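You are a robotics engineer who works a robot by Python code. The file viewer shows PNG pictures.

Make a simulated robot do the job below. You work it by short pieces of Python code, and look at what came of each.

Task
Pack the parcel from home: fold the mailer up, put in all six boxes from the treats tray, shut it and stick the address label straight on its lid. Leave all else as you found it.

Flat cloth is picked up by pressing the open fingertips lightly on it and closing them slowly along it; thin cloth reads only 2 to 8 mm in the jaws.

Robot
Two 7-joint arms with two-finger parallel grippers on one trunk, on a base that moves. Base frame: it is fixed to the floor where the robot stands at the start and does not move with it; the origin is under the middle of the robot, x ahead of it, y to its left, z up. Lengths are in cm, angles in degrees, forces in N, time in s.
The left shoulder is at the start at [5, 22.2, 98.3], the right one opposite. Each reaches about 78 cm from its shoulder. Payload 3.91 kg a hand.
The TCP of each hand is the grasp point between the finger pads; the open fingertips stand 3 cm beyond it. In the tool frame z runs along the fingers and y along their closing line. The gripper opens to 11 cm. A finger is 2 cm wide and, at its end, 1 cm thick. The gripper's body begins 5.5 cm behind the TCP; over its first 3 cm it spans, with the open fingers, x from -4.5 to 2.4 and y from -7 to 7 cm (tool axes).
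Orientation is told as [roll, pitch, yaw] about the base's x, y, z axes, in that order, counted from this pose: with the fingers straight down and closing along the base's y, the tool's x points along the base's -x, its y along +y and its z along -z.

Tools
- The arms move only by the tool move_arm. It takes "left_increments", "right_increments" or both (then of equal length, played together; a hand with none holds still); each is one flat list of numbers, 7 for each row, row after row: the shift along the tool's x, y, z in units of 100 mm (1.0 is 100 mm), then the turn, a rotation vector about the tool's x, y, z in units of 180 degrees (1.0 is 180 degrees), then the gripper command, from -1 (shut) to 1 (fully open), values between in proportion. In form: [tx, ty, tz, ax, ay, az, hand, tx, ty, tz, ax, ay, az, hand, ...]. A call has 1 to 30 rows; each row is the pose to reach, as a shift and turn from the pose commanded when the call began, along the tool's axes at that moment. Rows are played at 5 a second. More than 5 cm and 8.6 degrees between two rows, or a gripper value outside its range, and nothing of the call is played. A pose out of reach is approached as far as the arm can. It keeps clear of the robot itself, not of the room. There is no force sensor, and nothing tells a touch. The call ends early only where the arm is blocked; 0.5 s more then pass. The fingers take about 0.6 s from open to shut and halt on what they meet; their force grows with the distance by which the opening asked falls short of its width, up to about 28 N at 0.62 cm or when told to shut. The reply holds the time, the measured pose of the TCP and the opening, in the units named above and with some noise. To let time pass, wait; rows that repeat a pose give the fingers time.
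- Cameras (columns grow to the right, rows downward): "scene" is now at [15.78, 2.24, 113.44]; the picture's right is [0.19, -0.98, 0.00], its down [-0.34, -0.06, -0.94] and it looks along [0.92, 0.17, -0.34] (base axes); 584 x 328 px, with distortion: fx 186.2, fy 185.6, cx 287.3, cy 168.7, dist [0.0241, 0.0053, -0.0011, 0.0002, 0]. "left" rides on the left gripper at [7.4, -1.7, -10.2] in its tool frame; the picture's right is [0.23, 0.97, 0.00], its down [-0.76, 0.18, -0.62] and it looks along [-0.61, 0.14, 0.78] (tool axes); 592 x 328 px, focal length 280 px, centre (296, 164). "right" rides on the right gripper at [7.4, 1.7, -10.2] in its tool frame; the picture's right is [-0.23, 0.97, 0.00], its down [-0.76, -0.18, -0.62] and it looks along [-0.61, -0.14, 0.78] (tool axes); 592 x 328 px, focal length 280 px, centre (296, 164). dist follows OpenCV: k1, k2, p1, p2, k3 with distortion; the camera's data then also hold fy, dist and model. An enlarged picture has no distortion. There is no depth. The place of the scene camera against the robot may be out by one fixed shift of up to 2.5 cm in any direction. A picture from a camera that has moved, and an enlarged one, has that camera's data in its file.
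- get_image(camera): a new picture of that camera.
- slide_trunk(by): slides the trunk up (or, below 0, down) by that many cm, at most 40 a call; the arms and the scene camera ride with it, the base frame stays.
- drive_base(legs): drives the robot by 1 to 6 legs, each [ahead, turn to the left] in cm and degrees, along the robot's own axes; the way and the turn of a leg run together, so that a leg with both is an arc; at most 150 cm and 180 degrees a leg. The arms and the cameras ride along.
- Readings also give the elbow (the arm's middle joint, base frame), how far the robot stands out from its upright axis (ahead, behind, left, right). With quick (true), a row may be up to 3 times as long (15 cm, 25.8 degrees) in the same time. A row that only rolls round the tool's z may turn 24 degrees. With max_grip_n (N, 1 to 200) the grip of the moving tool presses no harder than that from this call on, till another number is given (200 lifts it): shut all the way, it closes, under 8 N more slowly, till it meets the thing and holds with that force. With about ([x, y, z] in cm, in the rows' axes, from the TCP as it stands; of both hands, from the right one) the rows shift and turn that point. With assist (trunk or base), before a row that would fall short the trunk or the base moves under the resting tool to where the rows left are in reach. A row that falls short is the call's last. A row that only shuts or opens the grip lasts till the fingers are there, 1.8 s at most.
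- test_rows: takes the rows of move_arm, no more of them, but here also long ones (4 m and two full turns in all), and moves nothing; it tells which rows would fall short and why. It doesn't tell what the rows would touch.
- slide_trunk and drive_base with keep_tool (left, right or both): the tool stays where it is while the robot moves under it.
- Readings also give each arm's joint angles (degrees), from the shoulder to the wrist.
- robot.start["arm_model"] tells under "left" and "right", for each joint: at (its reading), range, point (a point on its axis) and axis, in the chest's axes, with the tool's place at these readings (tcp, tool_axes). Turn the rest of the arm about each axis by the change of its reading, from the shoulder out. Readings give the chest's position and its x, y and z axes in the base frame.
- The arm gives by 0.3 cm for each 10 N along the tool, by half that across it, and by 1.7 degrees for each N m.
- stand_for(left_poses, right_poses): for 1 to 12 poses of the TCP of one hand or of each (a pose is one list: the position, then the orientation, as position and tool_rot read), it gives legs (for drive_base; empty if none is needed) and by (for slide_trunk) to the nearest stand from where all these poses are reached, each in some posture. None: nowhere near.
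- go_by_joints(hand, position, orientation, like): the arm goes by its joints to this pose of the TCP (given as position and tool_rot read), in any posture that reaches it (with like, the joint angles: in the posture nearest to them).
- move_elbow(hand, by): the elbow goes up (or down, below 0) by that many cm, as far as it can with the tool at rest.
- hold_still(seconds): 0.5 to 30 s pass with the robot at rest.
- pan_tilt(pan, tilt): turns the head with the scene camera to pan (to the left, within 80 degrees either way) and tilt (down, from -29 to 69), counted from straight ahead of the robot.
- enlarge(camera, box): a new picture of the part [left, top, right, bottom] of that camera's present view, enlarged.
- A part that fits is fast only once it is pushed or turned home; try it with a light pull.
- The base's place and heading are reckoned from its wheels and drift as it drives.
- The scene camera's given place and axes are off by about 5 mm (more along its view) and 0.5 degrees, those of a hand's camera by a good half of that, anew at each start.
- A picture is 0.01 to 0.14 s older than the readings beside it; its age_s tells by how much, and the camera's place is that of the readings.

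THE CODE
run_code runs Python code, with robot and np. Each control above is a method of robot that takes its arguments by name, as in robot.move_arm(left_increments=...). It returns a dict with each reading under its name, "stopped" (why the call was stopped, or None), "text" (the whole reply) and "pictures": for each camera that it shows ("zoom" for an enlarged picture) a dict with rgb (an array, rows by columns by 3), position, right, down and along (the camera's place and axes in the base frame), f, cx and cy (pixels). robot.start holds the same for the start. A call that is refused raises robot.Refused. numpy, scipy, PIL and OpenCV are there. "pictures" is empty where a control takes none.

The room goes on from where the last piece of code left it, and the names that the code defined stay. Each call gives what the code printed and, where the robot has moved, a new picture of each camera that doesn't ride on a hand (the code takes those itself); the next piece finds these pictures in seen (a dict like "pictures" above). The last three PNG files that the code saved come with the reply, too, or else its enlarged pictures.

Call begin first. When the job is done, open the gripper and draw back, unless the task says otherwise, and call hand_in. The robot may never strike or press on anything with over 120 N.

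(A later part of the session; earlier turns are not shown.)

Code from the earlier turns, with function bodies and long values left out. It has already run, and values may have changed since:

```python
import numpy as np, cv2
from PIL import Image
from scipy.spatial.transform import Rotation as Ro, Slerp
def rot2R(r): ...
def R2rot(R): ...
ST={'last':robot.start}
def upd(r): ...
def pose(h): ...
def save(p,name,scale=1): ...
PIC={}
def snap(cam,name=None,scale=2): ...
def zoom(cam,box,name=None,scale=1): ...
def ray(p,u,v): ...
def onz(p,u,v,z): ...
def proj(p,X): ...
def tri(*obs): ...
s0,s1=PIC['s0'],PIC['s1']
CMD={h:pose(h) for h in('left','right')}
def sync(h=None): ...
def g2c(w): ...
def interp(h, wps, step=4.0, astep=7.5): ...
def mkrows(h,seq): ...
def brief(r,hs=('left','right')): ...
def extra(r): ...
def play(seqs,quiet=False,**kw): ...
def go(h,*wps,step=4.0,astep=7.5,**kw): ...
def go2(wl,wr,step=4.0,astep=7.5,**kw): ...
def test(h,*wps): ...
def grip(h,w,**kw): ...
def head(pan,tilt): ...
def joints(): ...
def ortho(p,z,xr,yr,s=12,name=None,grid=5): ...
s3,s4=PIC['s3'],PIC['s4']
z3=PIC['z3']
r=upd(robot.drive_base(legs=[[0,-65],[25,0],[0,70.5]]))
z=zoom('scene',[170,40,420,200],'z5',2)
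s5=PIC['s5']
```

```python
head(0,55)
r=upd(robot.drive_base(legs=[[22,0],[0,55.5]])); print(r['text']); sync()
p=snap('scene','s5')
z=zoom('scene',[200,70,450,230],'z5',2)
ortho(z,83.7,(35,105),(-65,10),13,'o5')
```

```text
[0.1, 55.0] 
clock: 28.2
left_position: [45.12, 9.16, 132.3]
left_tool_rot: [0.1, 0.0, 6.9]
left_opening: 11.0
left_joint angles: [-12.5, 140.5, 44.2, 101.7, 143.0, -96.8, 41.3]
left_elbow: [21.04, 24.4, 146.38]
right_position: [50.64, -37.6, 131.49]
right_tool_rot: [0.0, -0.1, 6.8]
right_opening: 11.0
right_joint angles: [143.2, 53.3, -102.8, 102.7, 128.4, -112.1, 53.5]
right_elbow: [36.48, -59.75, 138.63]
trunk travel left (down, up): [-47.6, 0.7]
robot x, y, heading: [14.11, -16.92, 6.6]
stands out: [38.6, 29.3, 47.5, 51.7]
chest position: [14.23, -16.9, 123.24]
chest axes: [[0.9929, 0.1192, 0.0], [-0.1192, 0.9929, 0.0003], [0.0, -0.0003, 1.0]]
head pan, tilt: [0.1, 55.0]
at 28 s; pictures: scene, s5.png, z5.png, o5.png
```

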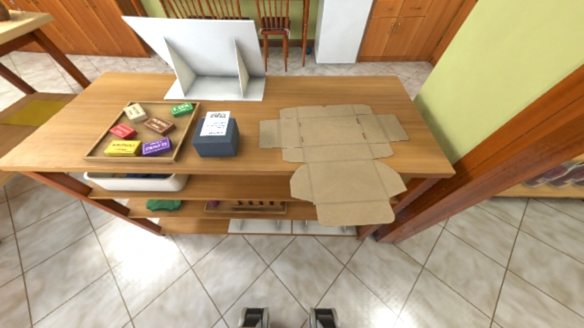

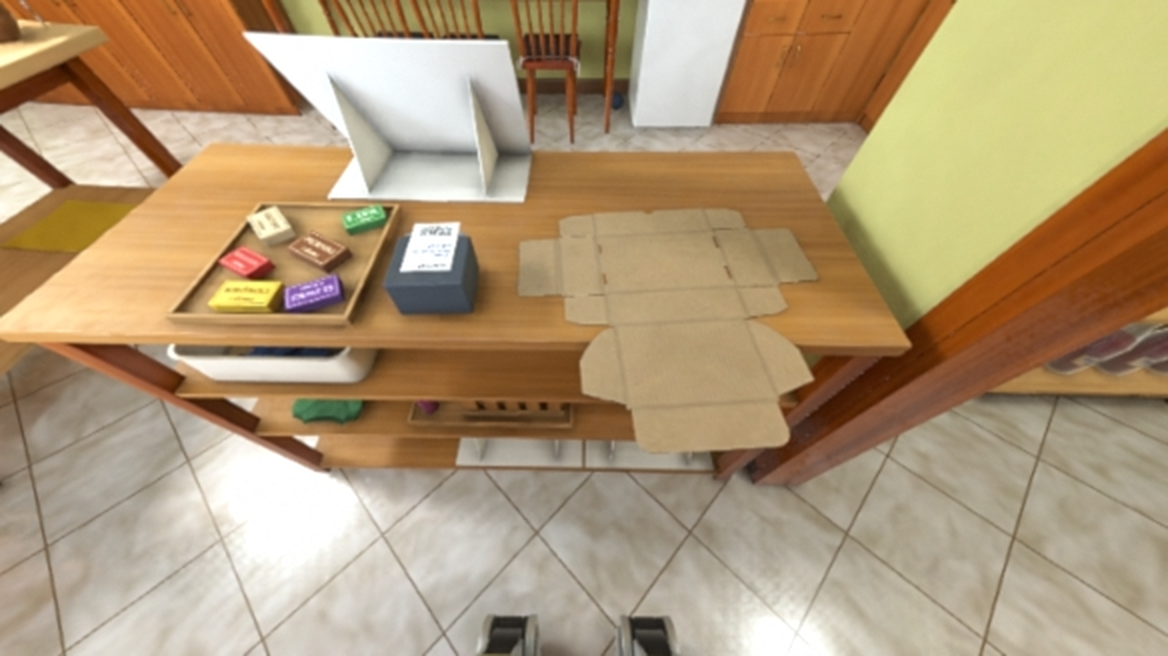

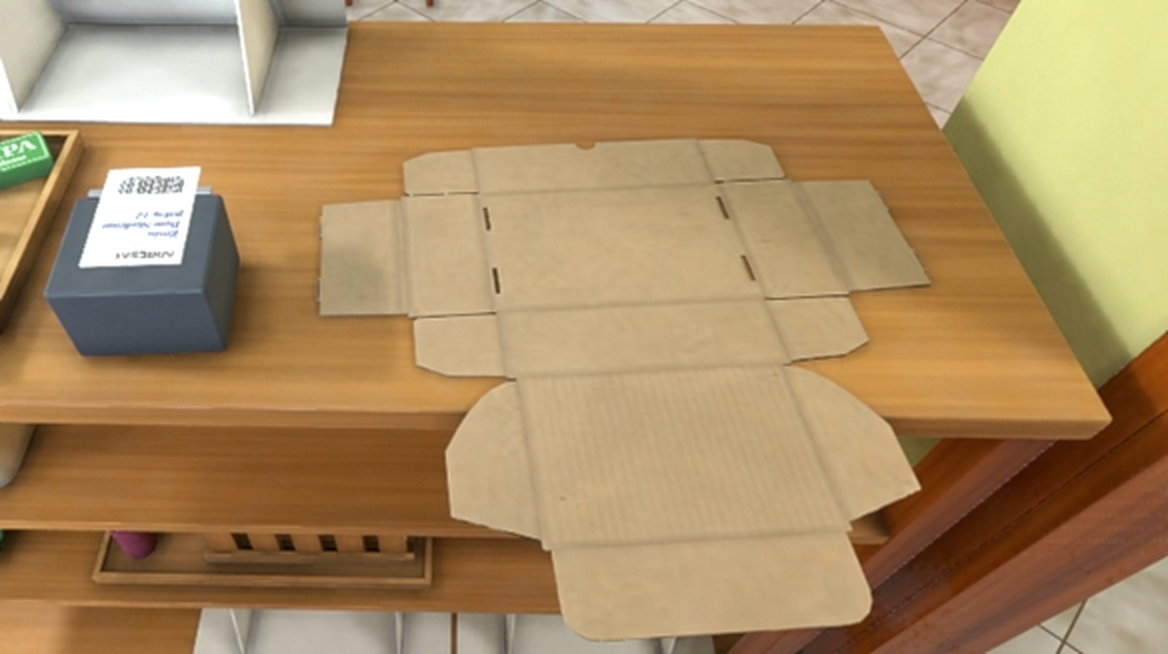

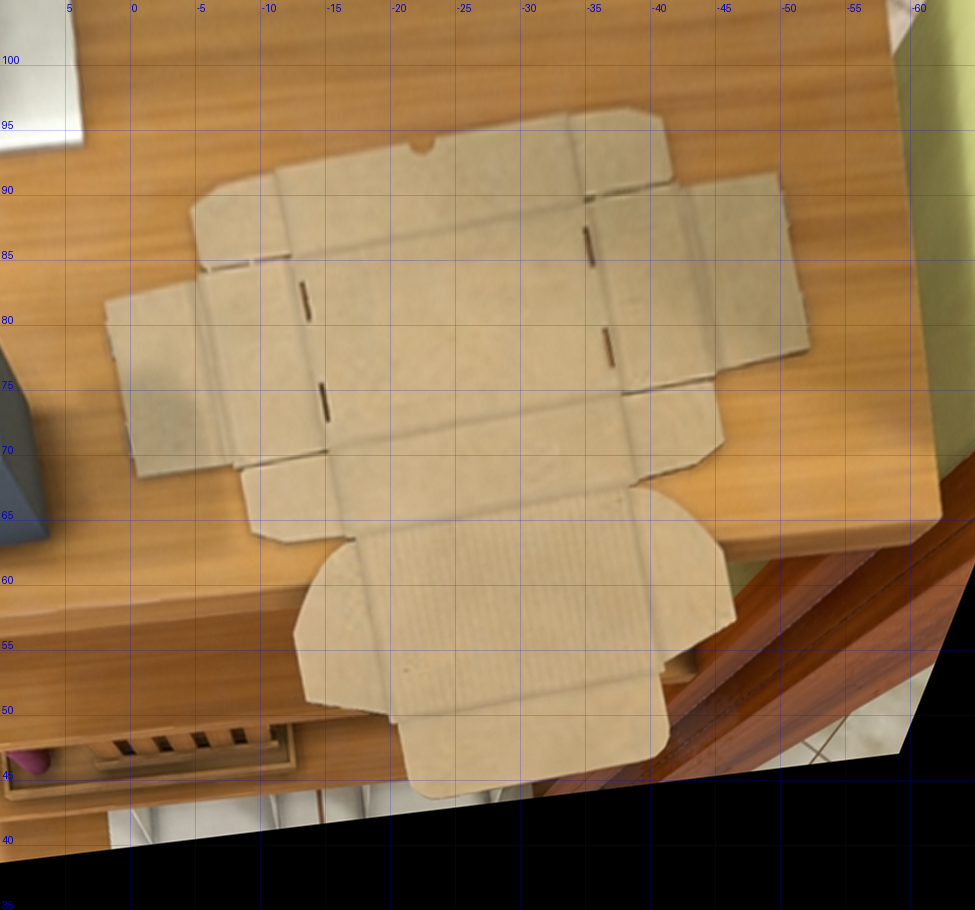

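```python
def flip(p):
    q=dict(p); q['rgb']=np.ascontiguousarray(p['rgb'][::-1,::-1]); H,W=p['rgb'].shape[:2]
    q['right']=-np.array(p['right']);q['down']=-np.array(p['down']);q['cx']=W-1-p['cx'];q['cy']=H-1-p['cy']; return q
def hsnap(cam,name,fl=True,scale=2):
    p=snap(cam)
    if fl:p=flip(p)
    PIC[name]=p; save(p,name+'.png',scale); return p
Y=lambda a: rot2R([0,0,a])
print(test('right',([60,-36,108],Y(10))));print(test('left',([58,-6,108],Y(10))))
go2([([58,-6,108],Y(10))],[([60,-36,108],Y(10))])
robot.hold_still(seconds=0.5)
hsnap('left','l1');hsnap('right','r1'); snap('scene','s6'); joints()
```

```text
every row is in reach
left hand would fall short: row 1 (row 1: joint 1, 2 at its end (1 is at the shoulder); short by 9.8 cm and 1.0 degrees; another posture of the arm reaches the last pose; with assist the robot looks for a place from which the rows are in reach)
!! None left hand out of reach, approached as far as the arm can: row 6 (row 6: joint 1, 2 at its end (1 is at the shoulder); short by 1.4 cm and 0.0 degrees) ; left joints allow a turn about the tool's z of: [240.0, -100.0] ; right joints allow a turn about the tool's z of: [130.0, -220.0]
l [53.9, -1.3, 115.3] [0.0, -0.1, 8.9] o=11.0 | r [58.62, -36.13, 111.33] [0.2, 0.1, 9.7] o=11.0 t=29.9 err [[0.0, 0.0, 0.0], [0.0, 0.0, 0.0]]
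left [-66.5, 146.7, 81.7, 103.2, 110.0, -90.3, 70.5] [38.47, 23.28, 133.28]
right [119.6, 54.1, -113.9, 108.4, 106.4, -85.4, 47.3] [41.32, -59.15, 131.81]
[14.1, -16.92, 6.7] [14.19, -16.89, 123.23] [46.6, 29.3, 43.0, 52.3] [-47.6, 0.7]
at 30 s; pictures: scene, l1.png, r1.png, s6.png
```

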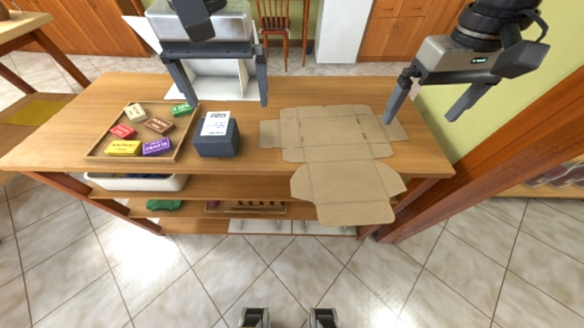

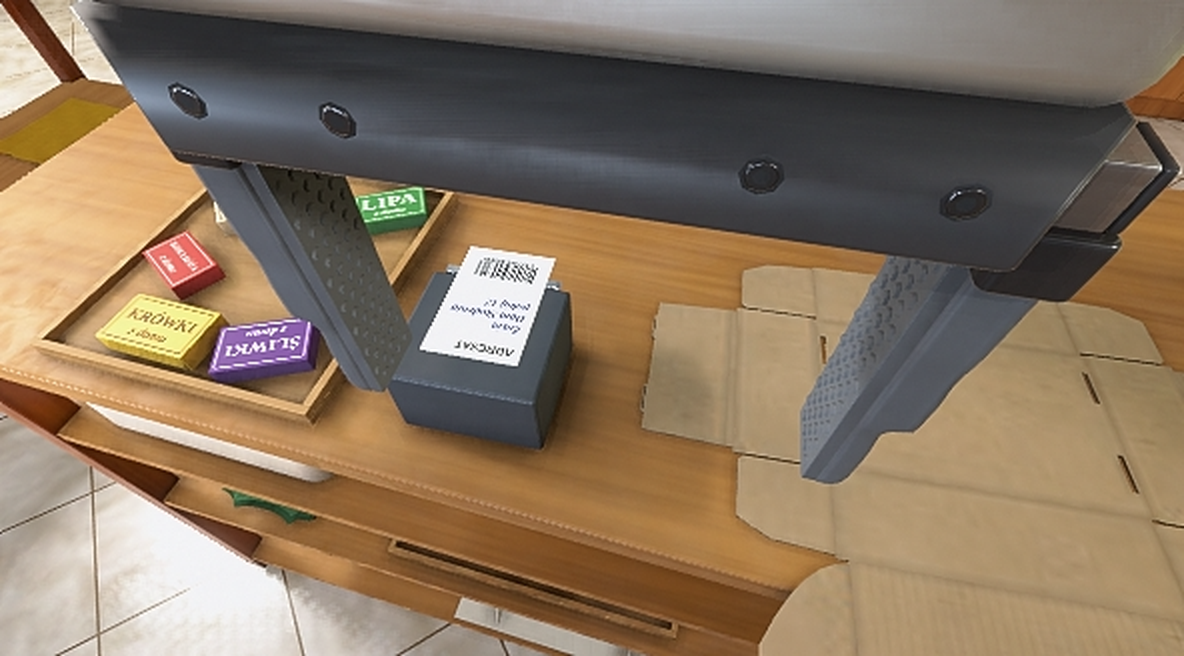

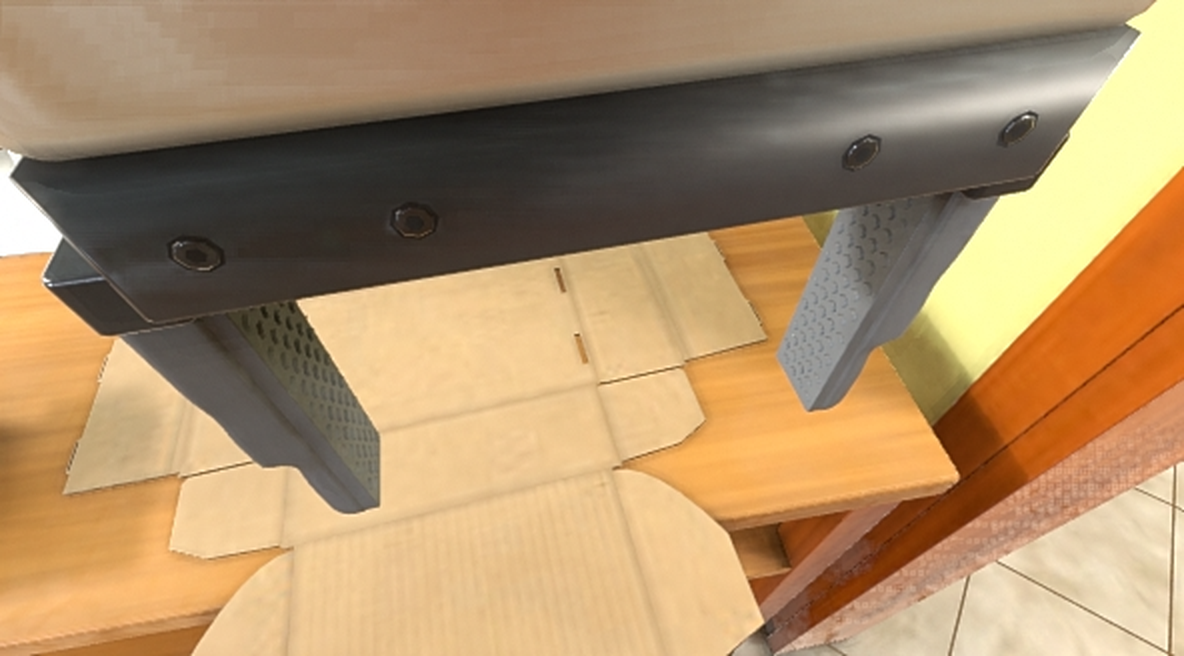

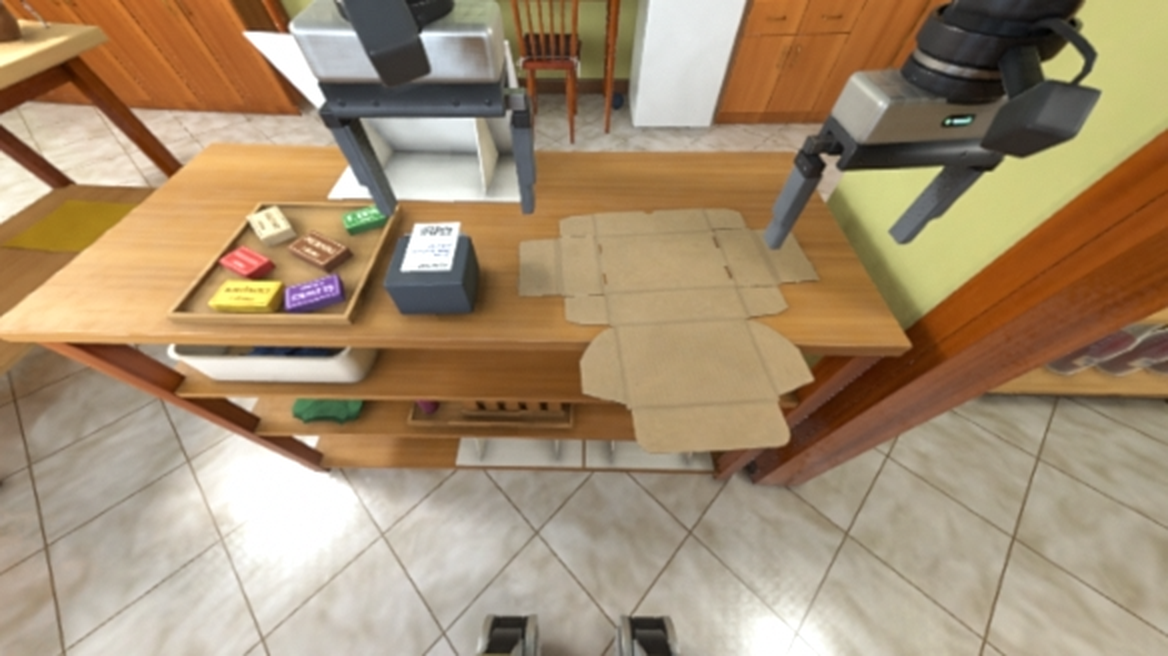

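```python
from scipy.optimize import least_squares
AM=robot.start['arm_model']
def chest():
    r=ST['last']; return np.array(r['chest position'],float),np.array(r['chest axes'],float).T
def _rot(a,t):
    K=np.array([[0,-a[2],a[1]],[a[2],0,-a[0]],[-a[1],a[0],0]]);return np.eye(3)+np.sin(t)*K+(1-np.cos(t))*K@K
def fk(h,q,ch=None,pts=False):
    m=AM[h];R=np.eye(3);t=np.zeros(3);P=[]
    for i in range(7):
        a=np.array(m['axis'][i]);a=a/np.linalg.norm(a);p=np.array(m['point'][i])
        P.append(R@p+t)
        Ri=_rot(a,np.radians(q[i]-m['at'][i]));t=R@(p-Ri@p)+t;R=R@Ri
    c,C=ch or chest()
    out=(c+C@(R@np.array(m['tcp'])+t),C@R@np.array(m['tool_axes']).T)
    if pts: return out+([c+C@x for x in P],)
    return out
def ik(h,p,R,q0,ch=None,w=0.02,margin=6):
    rg=np.array(AM[h]['range']);q0=np.clip(q0,rg[:,0]+margin+.1,rg[:,1]-margin-.1)
    def f(q):
        a,B=fk(h,q,ch);return np.r_[a-p,Ro.from_matrix(B@R.T).as_rotvec()*20,(q-q0)*w*0.05]
    s=least_squares(f,q0,bounds=(rg[:,0]+margin,rg[:,1]-margin),max_nfev=60)
    return s.x,np.linalg.norm(s.fun[:6])
def ikall(h,p,R,n=24,ch=None,seed=0):
    rg=np.array(AM[h]['range']);rs=np.random.RandomState(seed);out=[]
    for i in range(n):
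        q,e=ik(h,np.array(p,float),R,rg[:,0]+(rg[:,1]-rg[:,0])*(0.15+0.7*rs.rand(7)),ch)
        if e<0.3: out.append((np.min(np.minimum(q-rg[:,0],rg[:,1]-q)),q,fk(h,q,ch,True)[2][3]))
    out.sort(key=lambda x:-x[0]);return out
for h in('left','right'):
    a,B=fk(h,ST['last'][h+'_joint angles']);print(a,R2rot(B),pose(h)[0])
for m,q,e in ikall('left',[58,-6,108],Y(10)): print(round(m),q.round(),e.round())
l1,r1,s6=PIC['l1'],PIC['r1'],PIC['s6']
for a,b,c in [((641,430),(64,493),(518,295)),((737,516),(170,549),(566,319)),((847,562),(292,548),(616,327)),((1137,492),(586,363),(730,277))]:
    X,e=tri((l1,a[0]/2-.25,a[1]/2-.25),(r1,b[0]/2-.25,b[1]/2-.25));print(X,e,onz(s6,c[0]/2-.25,c[1]/2-.25,X[2]))
```

```text
[ 53.86  -1.24 115.19] [-0.   -0.13  8.84] [ 53.9  -1.3 115.3]
[ 58.57 -36.11 111.18] [0.17 0.03 9.61] [ 58.62 -36.13 111.33]
34 [ 106.   22. -104.   93.  -75.   81. -109.] [ 43.  18. 131.]
32 [ 114.   19. -115.   93.  -67.   74. -111.] [ 42.  17. 134.]
25 [ 97.  23. -93.  93.  97. -90.  73.] [ 43.  19. 127.]
6 [  78.   20.  -67.   93.   79. -109.   72.] [ 44.  17. 118.]
6 [  78.   20.  -67.   93.   79. -109.   72.] [ 44.  17. 118.]
6 [  78.   20.  -67.   93.   79. -109.   72.] [ 44.  17. 118.]
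6 [  78.   20.  -67.   93. -101.  109. -108.] [ 44.  17. 118.]
6 [  78.   20.  -67.   93.   79. -109.   72.] [ 44.  17. 118.]
6 [  78.   20.  -67.   93.   79. -109.   72.] [ 44.  17. 118.]
6 [  78.   20.  -67.   93.   79. -109.   72.] [ 44.  17. 118.]
[68.76  0.31 84.  ] [0.35, 0.35] [68.05 -0.53 84.  ]
[64.52 -8.63 84.  ] [0.46, 0.46] [63.89 -9.36 84.  ]
[ 64.16 -16.59  83.96] [0.5, 0.5] [ 63.28 -17.55  83.96]
[ 77.88 -36.71  83.75] [0.49, 0.49] [ 76.95 -36.94  83.75]
at 30 s; pictures: none, as the robot has not moved
```

```python
def gj(h,p,R,like=None):
    kw={} if like is None else {'like':[float(x) for x in like]}
    r=upd(robot.go_by_joints(hand=h,position=[float(x) for x in p],orientation=[float(x) for x in R2rot(R)],**kw))
    CMD[h]=(np.array(p,float),R)
    if r['stopped'] or np.linalg.norm(pose(h)[0]-p)>1.0: sync(h)
    print(brief(r,[h]),extra(r),r['stopped'],r[h+'_joint angles'])
gj('left',np.array([56,0,115.]),Y(10),[114,30,-110,100,110,-80,70]); joints()
```

```text
Traceback (most recent call last):
  File "code14", line 8, in <module>
    gj('left',np.array([56,0,115.]),Y(10),[114,30,-110,100,110,-80,70]); joints()
    ~~^^^^^^^^^^^^^^^^^^^^^^^^^^^^^^^^^^^^^^^^^^^^^^^^^^^^^^^^^^^^^^^^^
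  File "code14", line 4, in gj
    r=upd(robot.go_by_joints(hand=h,position=[float(x) for x in p],orientation=[float(x) for x in R2rot(R)],**kw))
          ~~~~~~~~~~~~~~~~~~^^^^^^^^^^^^^^^^^^^^^^^^^^^^^^^^^^^^^^^^^^^^^^^^^^^^^^^^^^^^^^^^^^^^^^^^^^^^^^^^^^^^^
Refused: it found no way there; nothing moved
at 30 s; pictures: scene
```

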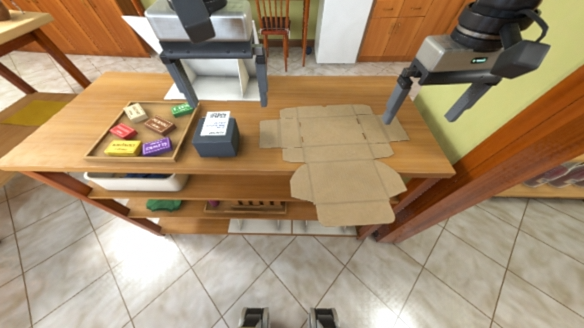

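```python
print(test('left',([40,32,116],Y(10))))
go('left',([40,32,116],Y(10))); joints()
for m,q,e in ikall('left',[40,32,112],Y(10),12): print(round(m),q.round(),e.round())
```

```text
every row is in reach
.. left joints allow a turn about the tool's z of: [190.0, -150.0]
l [40.03, 31.86, 115.87] [-0.1, -0.1, 10.1] o=11.0 t=33.6 err [[0.03, -0.14, -0.13]]
left [-33.7, 86.8, 58.4, 110.1, 96.3, -113.8, 22.4] [14.3, 35.49, 122.99]
right [119.5, 54.0, -113.9, 108.4, 106.4, -85.3, 47.3] [41.08, -59.21, 132.19]
[14.11, -16.92, 6.7] [14.18, -16.82, 123.49] [46.6, 29.3, 57.7, 52.2] [-47.6, 0.7]
32 [ 19. 113. -21. 112. 110. -82.  16.] [ 11.  33. 134.]
23 [ 33. 103. -27. 112. 103. -92.  19.] [ 11.  35. 129.]
18 [148.   1. 129. 112.  32.  51. 115.] [ 33.  10. 148.]
17 [ 48.  99. -37. 112. 100. -98.  20.] [ 12.  35. 127.]
12 [  41.  100.  -32.  112.  -79.   95. -160.] [ 11.  35. 128.]
6 [  85.  -11.   70.  112.  -92. -109.  -97.] [ 46.   5. 122.]
6 [ -36.   84.   55.  112.  -88.  109. -159.] [ 13.  35. 122.]
6 [  85.  -11.   70.  112.  -92. -109.  -97.] [ 46.   5. 122.]
6 [ -36.   84.   55.  112.  -88.  109. -159.] [ 13.  35. 122.]
at 34 s; pictures: scene
```

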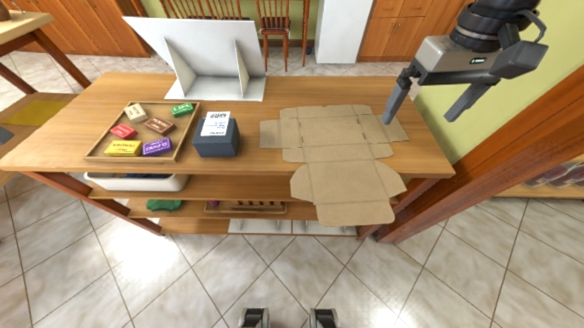

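```python
P=np.array([44,27,116.])
q,e=ik('left',P,Y(10),np.array([130,70,-120,110,110,-90,35.]));print(q,e)
gj('left',P,Y(10),q); joints()
```

```text
[ 136.47   82.34 -117.56  110.78  102.16 -105.28   31.75] 6.671113890901089e-05
l [43.96, 27.03, 116.01] [-0.3, -0.1, 9.7] o=11.0 t=39.5  None [127.7, 83.3, -108.2, 110.8, 101.2, -106.2, 31.3]
left [127.7, 83.3, -108.2, 110.8, 101.2, -106.2, 31.3] [17.73, 35.56, 126.48]
right [119.9, 53.8, -114.9, 108.5, 106.4, -84.5, 47.2] [41.56, -58.85, 132.66]
[14.11, -16.92, 6.7] [14.13, -16.88, 123.7] [46.6, 29.3, 57.7, 52.2] [-47.6, 0.7]
at 39 s; pictures: scene
```

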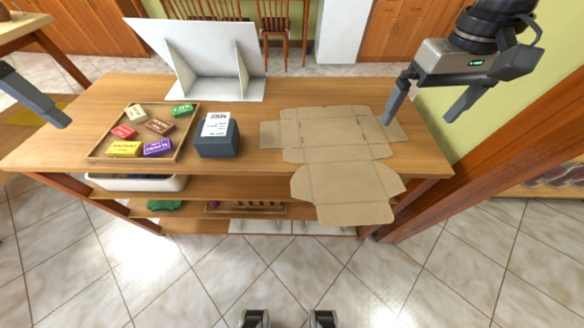

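```python
print(test('left',([56,5,108],Y(10)),([66,-4,99],Y(10))));print(test('right',([71,-42,99],Y(10))))
go2([([56,5,108],Y(10)),([66,-4,99],Y(10))],[([71,-42,99],Y(10))])
robot.hold_still(seconds=0.5)
hsnap('left','l2');hsnap('right','r2'); joints()
```

```text
every row is in reach
every row is in reach
.. left joints allow a turn about the tool's z of: [220.0, -120.0] ; right joints allow a turn about the tool's z of: [150.0, -190.0]
l [65.92, -4.19, 99.08] [0.1, 0.0, 10.0] o=11.0 | r [71.27, -41.9, 98.88] [-0.3, -0.2, 9.7] o=11.0 t=42.3 err [[-0.08, -0.19, 0.08], [0.27, 0.1, -0.12]]
left [97.0, 12.7, -113.2, 68.4, 104.7, -72.8, 55.2] [44.92, 13.99, 126.31]
right [98.6, 43.6, -116.0, 71.9, 102.2, -73.0, 22.3] [46.8, -55.2, 126.2]
[14.11, -16.92, 6.7] [14.36, -16.93, 123.29] [58.2, 29.3, 34.3, 48.3] [-47.6, 0.7]
at 43 s; pictures: scene, l2.png, r2.png
```

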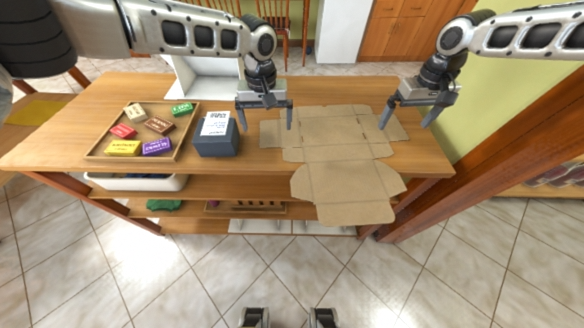

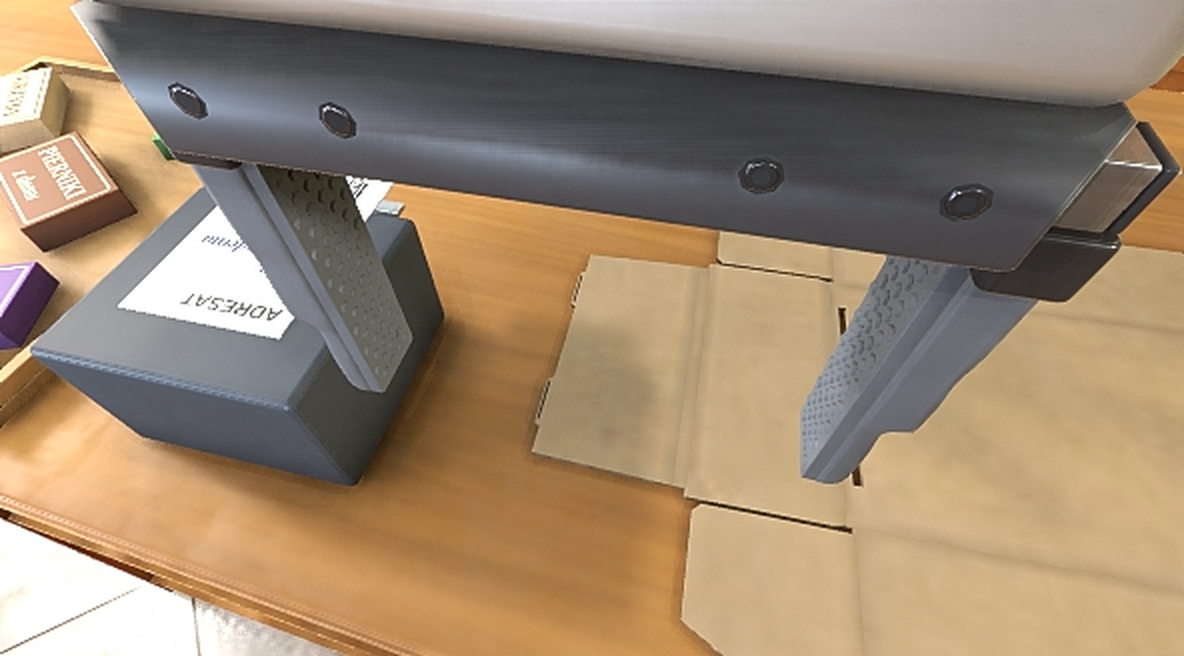

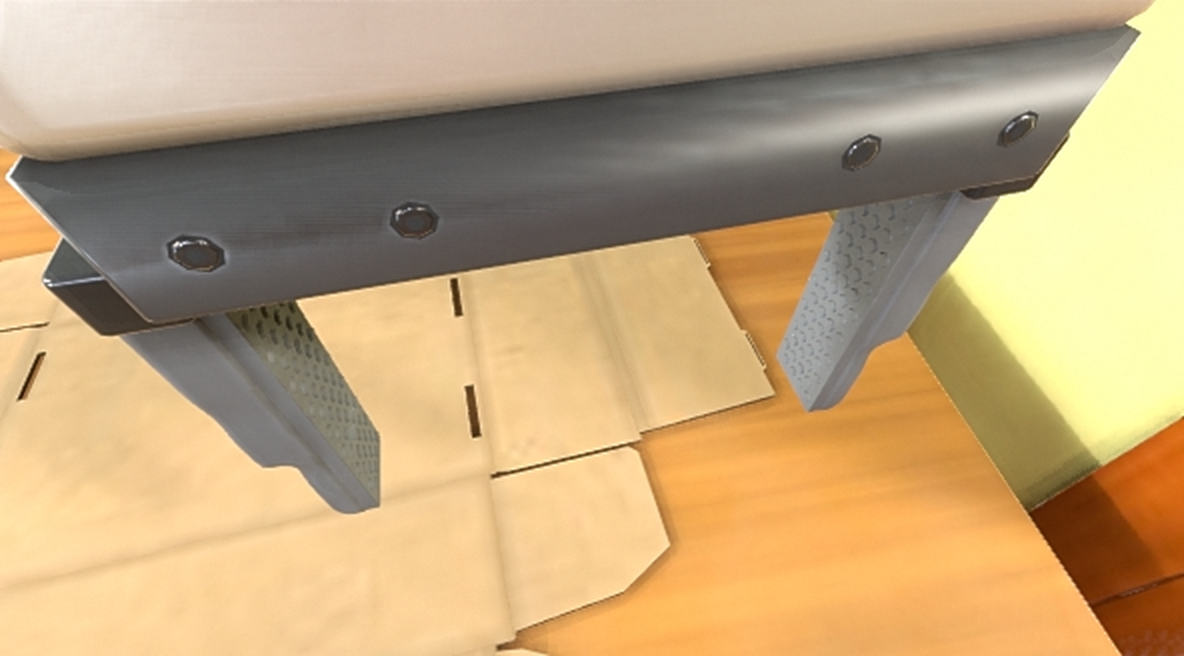

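```python
def hzoom(cam,box2,name,scale=2,fl=True):
    # box2 in the flipped 2x picture
    l,t,r_,b=[x/2 for x in box2]
    box=[592-r_,328-b,592-l,328-t] if fl else [l,t,r_,b]
    p=zoom(cam,[int(round(x)) for x in box])
    if fl:p=flip(p)
    PIC[name]=p; save(p,name+'.png',scale); return p
def pt(name,u,v,sc=2): return (PIC[name],(u+.5)/sc-.5,(v+.5)/sc-.5)
hzoom('left',[500,380,780,540],'lz');hzoom('right',[440,330,800,530],'rz')
a=ortho(PIC['l2'],83.8,(60,90),(-25,5),20);b=ortho(PIC['r2'],83.8,(63,93),(-58,-28),20)
im=Image.new('RGB',(1200,600));im.paste(a,(0,0));im.paste(b,(600,0));im.save('o.png')
print(tri(pt('l2',533,452),pt('l1',641,430)),tri(pt('l2',590,256),pt('l1',660,304)),tri(pt('l2',851,531),pt('l1',841,460)))
print(tri(pt('r2',775,396),pt('r1',766,339)),tri(pt('r2',480,436),pt('r1',586,363)),tri(pt('r2',670,544),pt('r1',706,422)))
```

```text
(array([69.25,  0.38, 83.86]), [0.02, 0.02]) (array([82.42,  2.96, 84.55]), [0.04, 0.04]) (array([ 68.08, -12.91,  91.  ]), [0.48, 0.48])
(array([ 78.88, -52.16,  83.67]), [0.04, 0.04]) (array([ 77.29, -36.71,  83.81]), [0.05, 0.05]) (array([ 71.71, -45.64,  83.02]), [0.09, 0.09])
at 43 s; pictures: lz.png, rz.png, o.png
```

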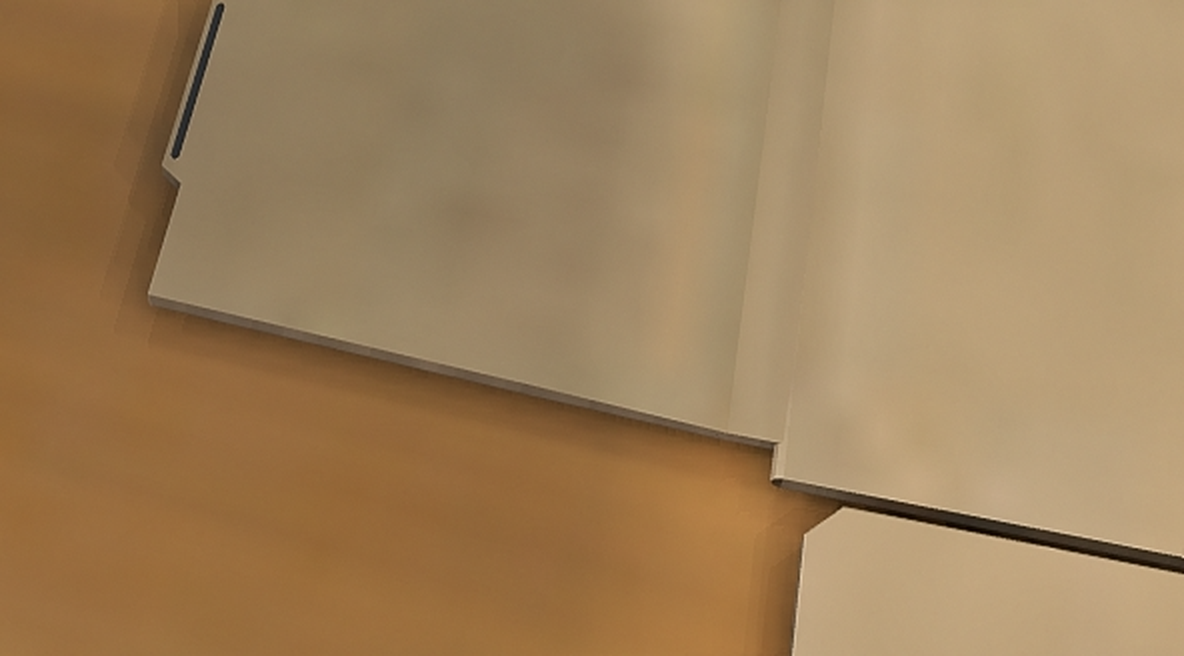

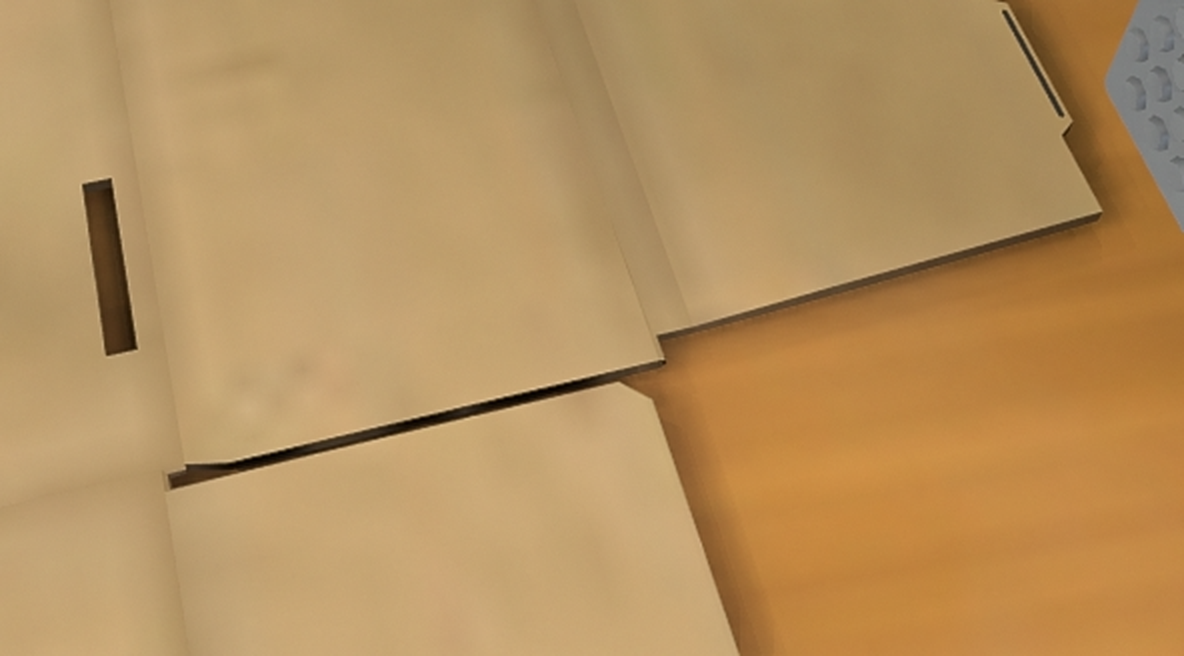

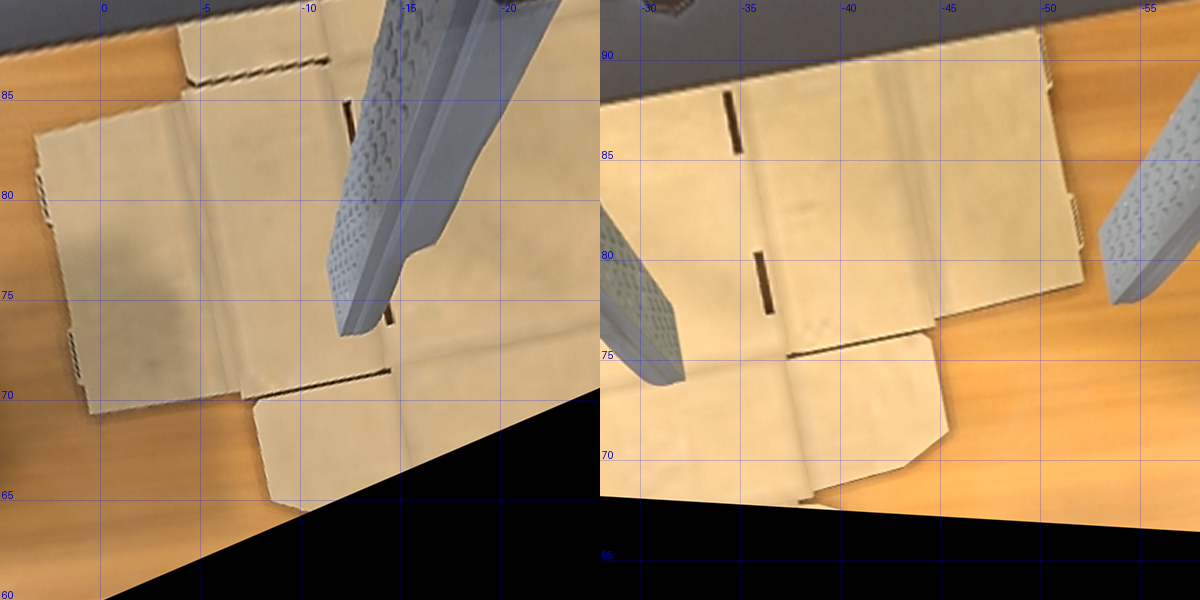

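```python
def still(t=0.5):
    return upd(robot.hold_still(seconds=t))
def probe(h,d,maxd,step=0.15,thr=0.16,verbose=True):
    d=np.array(d,float);d/=np.linalg.norm(d);p0=CMD[h][0].copy();log=[]
    for s in np.arange(step,maxd+1e-6,step):
        import io,contextlib
        with contextlib.redirect_stdout(io.StringIO()): ok=go(h,(p0+d*s,None,None,2),quiet=True)
        e=(p0+d*s-pose(h)[0])@d; log.append((round(s,2),round(float(e),2)))
        if e>thr or not ok: break
    if verbose: print(log,pose(h)[0])
    return pose(h)[0]
_play=play
def extra(r):
    L=[l for l in r['text'].split('\n') if 'joints allow a turn' not in l and not any(l.startswith(k) for k in('clock','left_','right_','trunk travel','robot x','stands out','chest ','head pan'))]
    return ' ; '.join(L)
go('left',([63.5,-3,92],Y(10),-1),([63.5,-3,87.6],None),step=2);still()
probe('left',[0,0,-1],3.0)
hsnap('left','l3')
```

```text
l [63.46, -3.17, 87.6] [0.1, -0.2, 10.0] o=0.0 t=44.7 err [[-0.04, -0.17, 0.0]]
[(np.float64(0.15), 0.11), (np.float64(0.3), 0.02), (np.float64(0.45), 0.04), (np.float64(0.6), 0.12), (np.float64(0.75), 0.19)] [63.5  -2.85 87.04]
at 48 s; pictures: scene, l3.png
```

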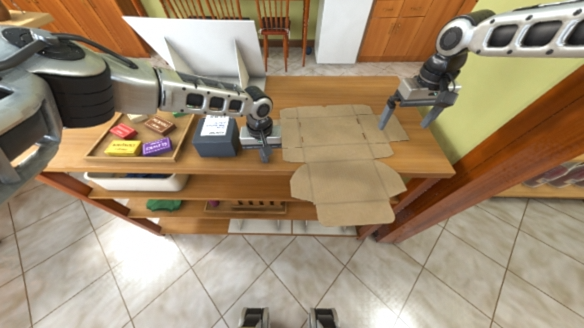

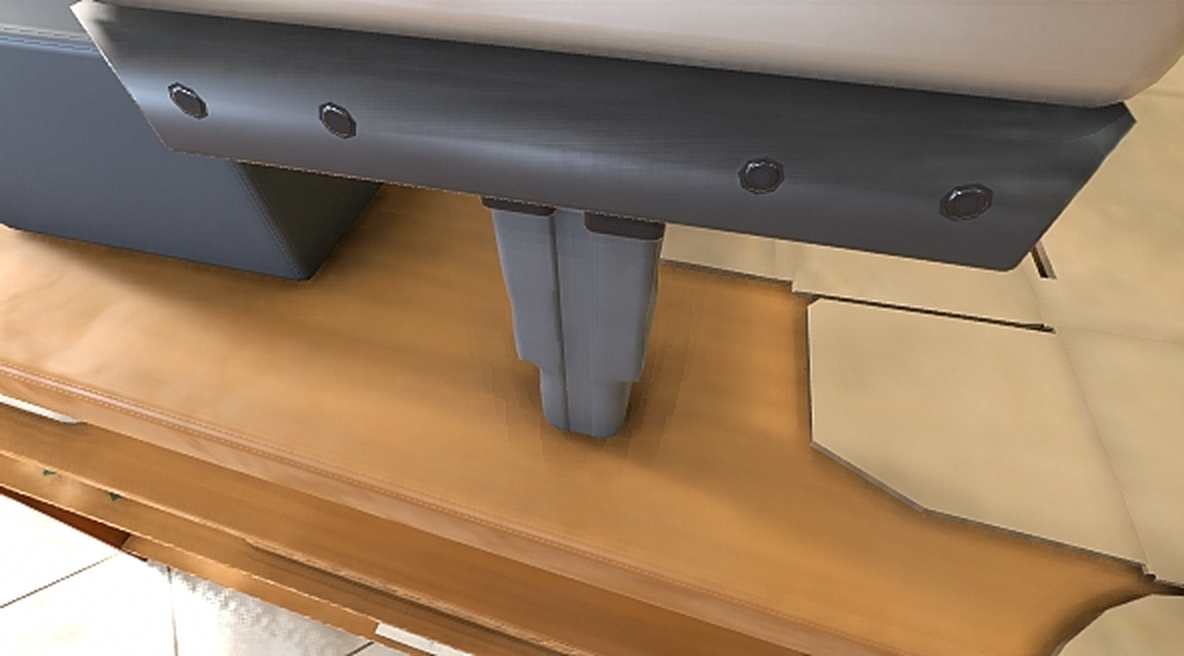

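```python
for i in range(10):
    go('left',(CMD['left'][0]+[0,0,-0.15],None),quiet=True); r=still()
    e=pose('left')[0][2]-CMD['left'][0][2]
    print(CMD['left'][0][2].round(2),pose('left')[0],round(e,2),r['left_tool_rot'],r['chest position'])
    if e>0.35: break
hsnap('left','l3')
```

```text
86.7 [63.51 -2.85 87.04] 0.34 [0.2, -0.1, 10.0] [14.21, -16.96, 123.37]
86.55 [63.51 -2.85 87.04] 0.49 [0.2, -0.1, 10.0] [14.19, -16.96, 123.37]
at 50 s; pictures: scene, l3.png
```

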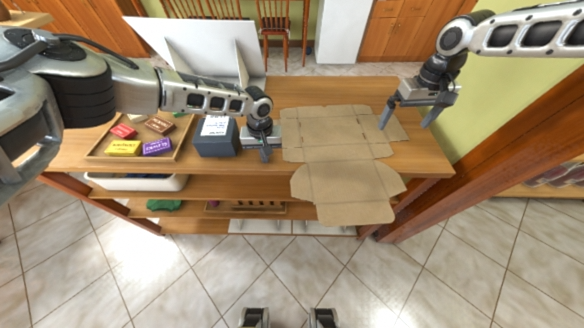

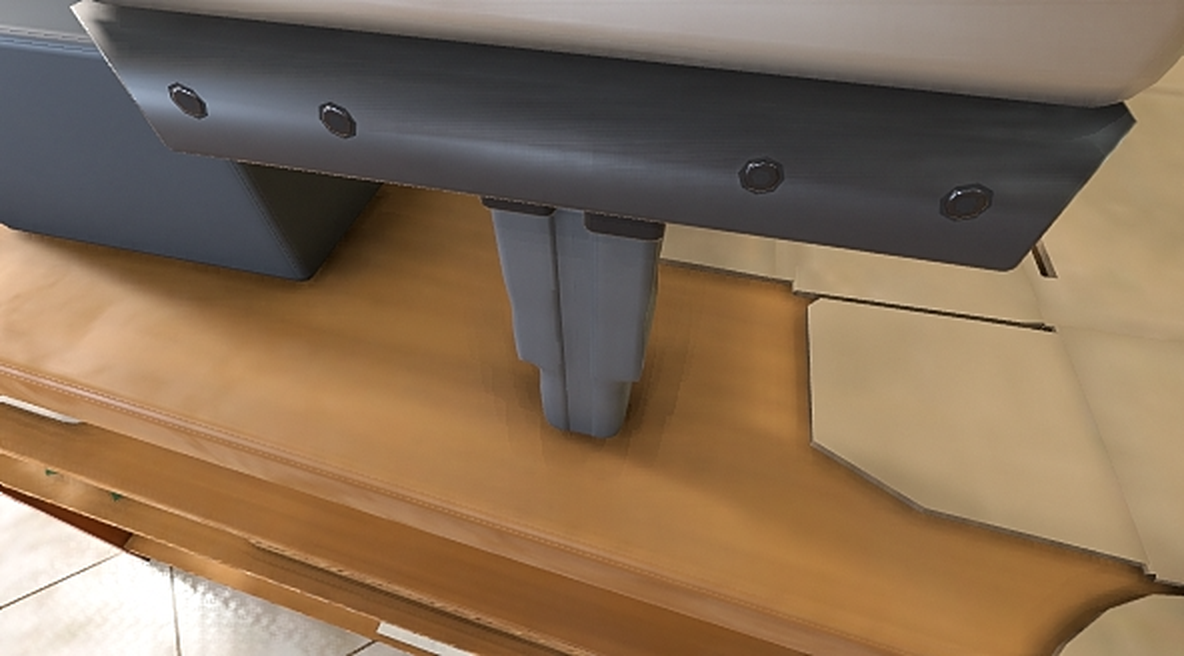

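```python
ZT=84.03
go('left',([63.5,-3,97],Y(10)),(None,None,1))
CAL=[]
def calview(h,p,rot):
    R=rot2R(rot); t=test(h,(p,R))
    if 'every' not in t: print('skip',p,rot,t[:120]); return
    go(h,(p,R),quiet=True); still(0.8); P=snap(h); CAL.append((h,P,pose(h)))
go('right',([55,-45,108],Y(10)))
for p,rot in [([68,-12,100],[0,0,0]),([66,-10,104],[0,0,-25]),([70,-8,98],[0,0,-50]),([70,-17,96],[0,-10,10]),([64,-20,102],[0,-15,30]),([66,-18,108],[0,0,0]),([71,-14,93],[0,0,0])]:
    calview('left',p,rot)
go('left',([56,0,108],Y(10)))
for p,rot in [([72,-33,100],[0,0,10]),([70,-36,106],[0,0,35]),([75,-40,98],[0,0,60]),([74,-28,96],[0,-10,0]),([67,-25,102],[0,-15,-25]),([68,-27,108],[0,0,10]),([76,-35,93],[0,0,10]),([76,-38,97],[0,-10,85])]:
    calview('right',p,rot)
go('right',([55,-45,108],Y(10)))
im=Image.new('RGB',(592*3,328*5))
for i,(h,P,_) in enumerate(CAL): im.paste(Image.fromarray(P['rgb'][::-1,::-1]),(592*(i%3),328*(i//3)))
im.save('o.png')
```

```text
l [63.5, -3.02, 96.93] [0.0, 0.0, 9.9] o=10.97 t=51.3 err [[0.0, -0.02, -0.07]]
r [55.76, -45.01, 107.95] [-0.2, -0.4, 9.9] o=11.0 t=52.8 err [[0.76, -0.01, -0.05]]
!! None left hand out of reach, approached as far as the arm can: row 5 (row 5: joint 2 at its end (1 is at the shoulder); short by 1.1 cm and 0.0 degrees)
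l [70.74, -14.21, 93.77] [-0.2, -0.2, 0.0] o=10.97 t=67.8 err [[0.0, 0.0, 0.0]]
l [56.45, 0.01, 108.22] [0.0, 0.0, 10.2] o=10.97 t=70.7 err [[0.45, 0.01, 0.22]]
r [55.25, -45.16, 108.19] [-0.3, -0.2, 9.8] o=11.0 t=95.3 err [[0.25, -0.16, 0.19]]
at 95 s; pictures: scene, o.png
```

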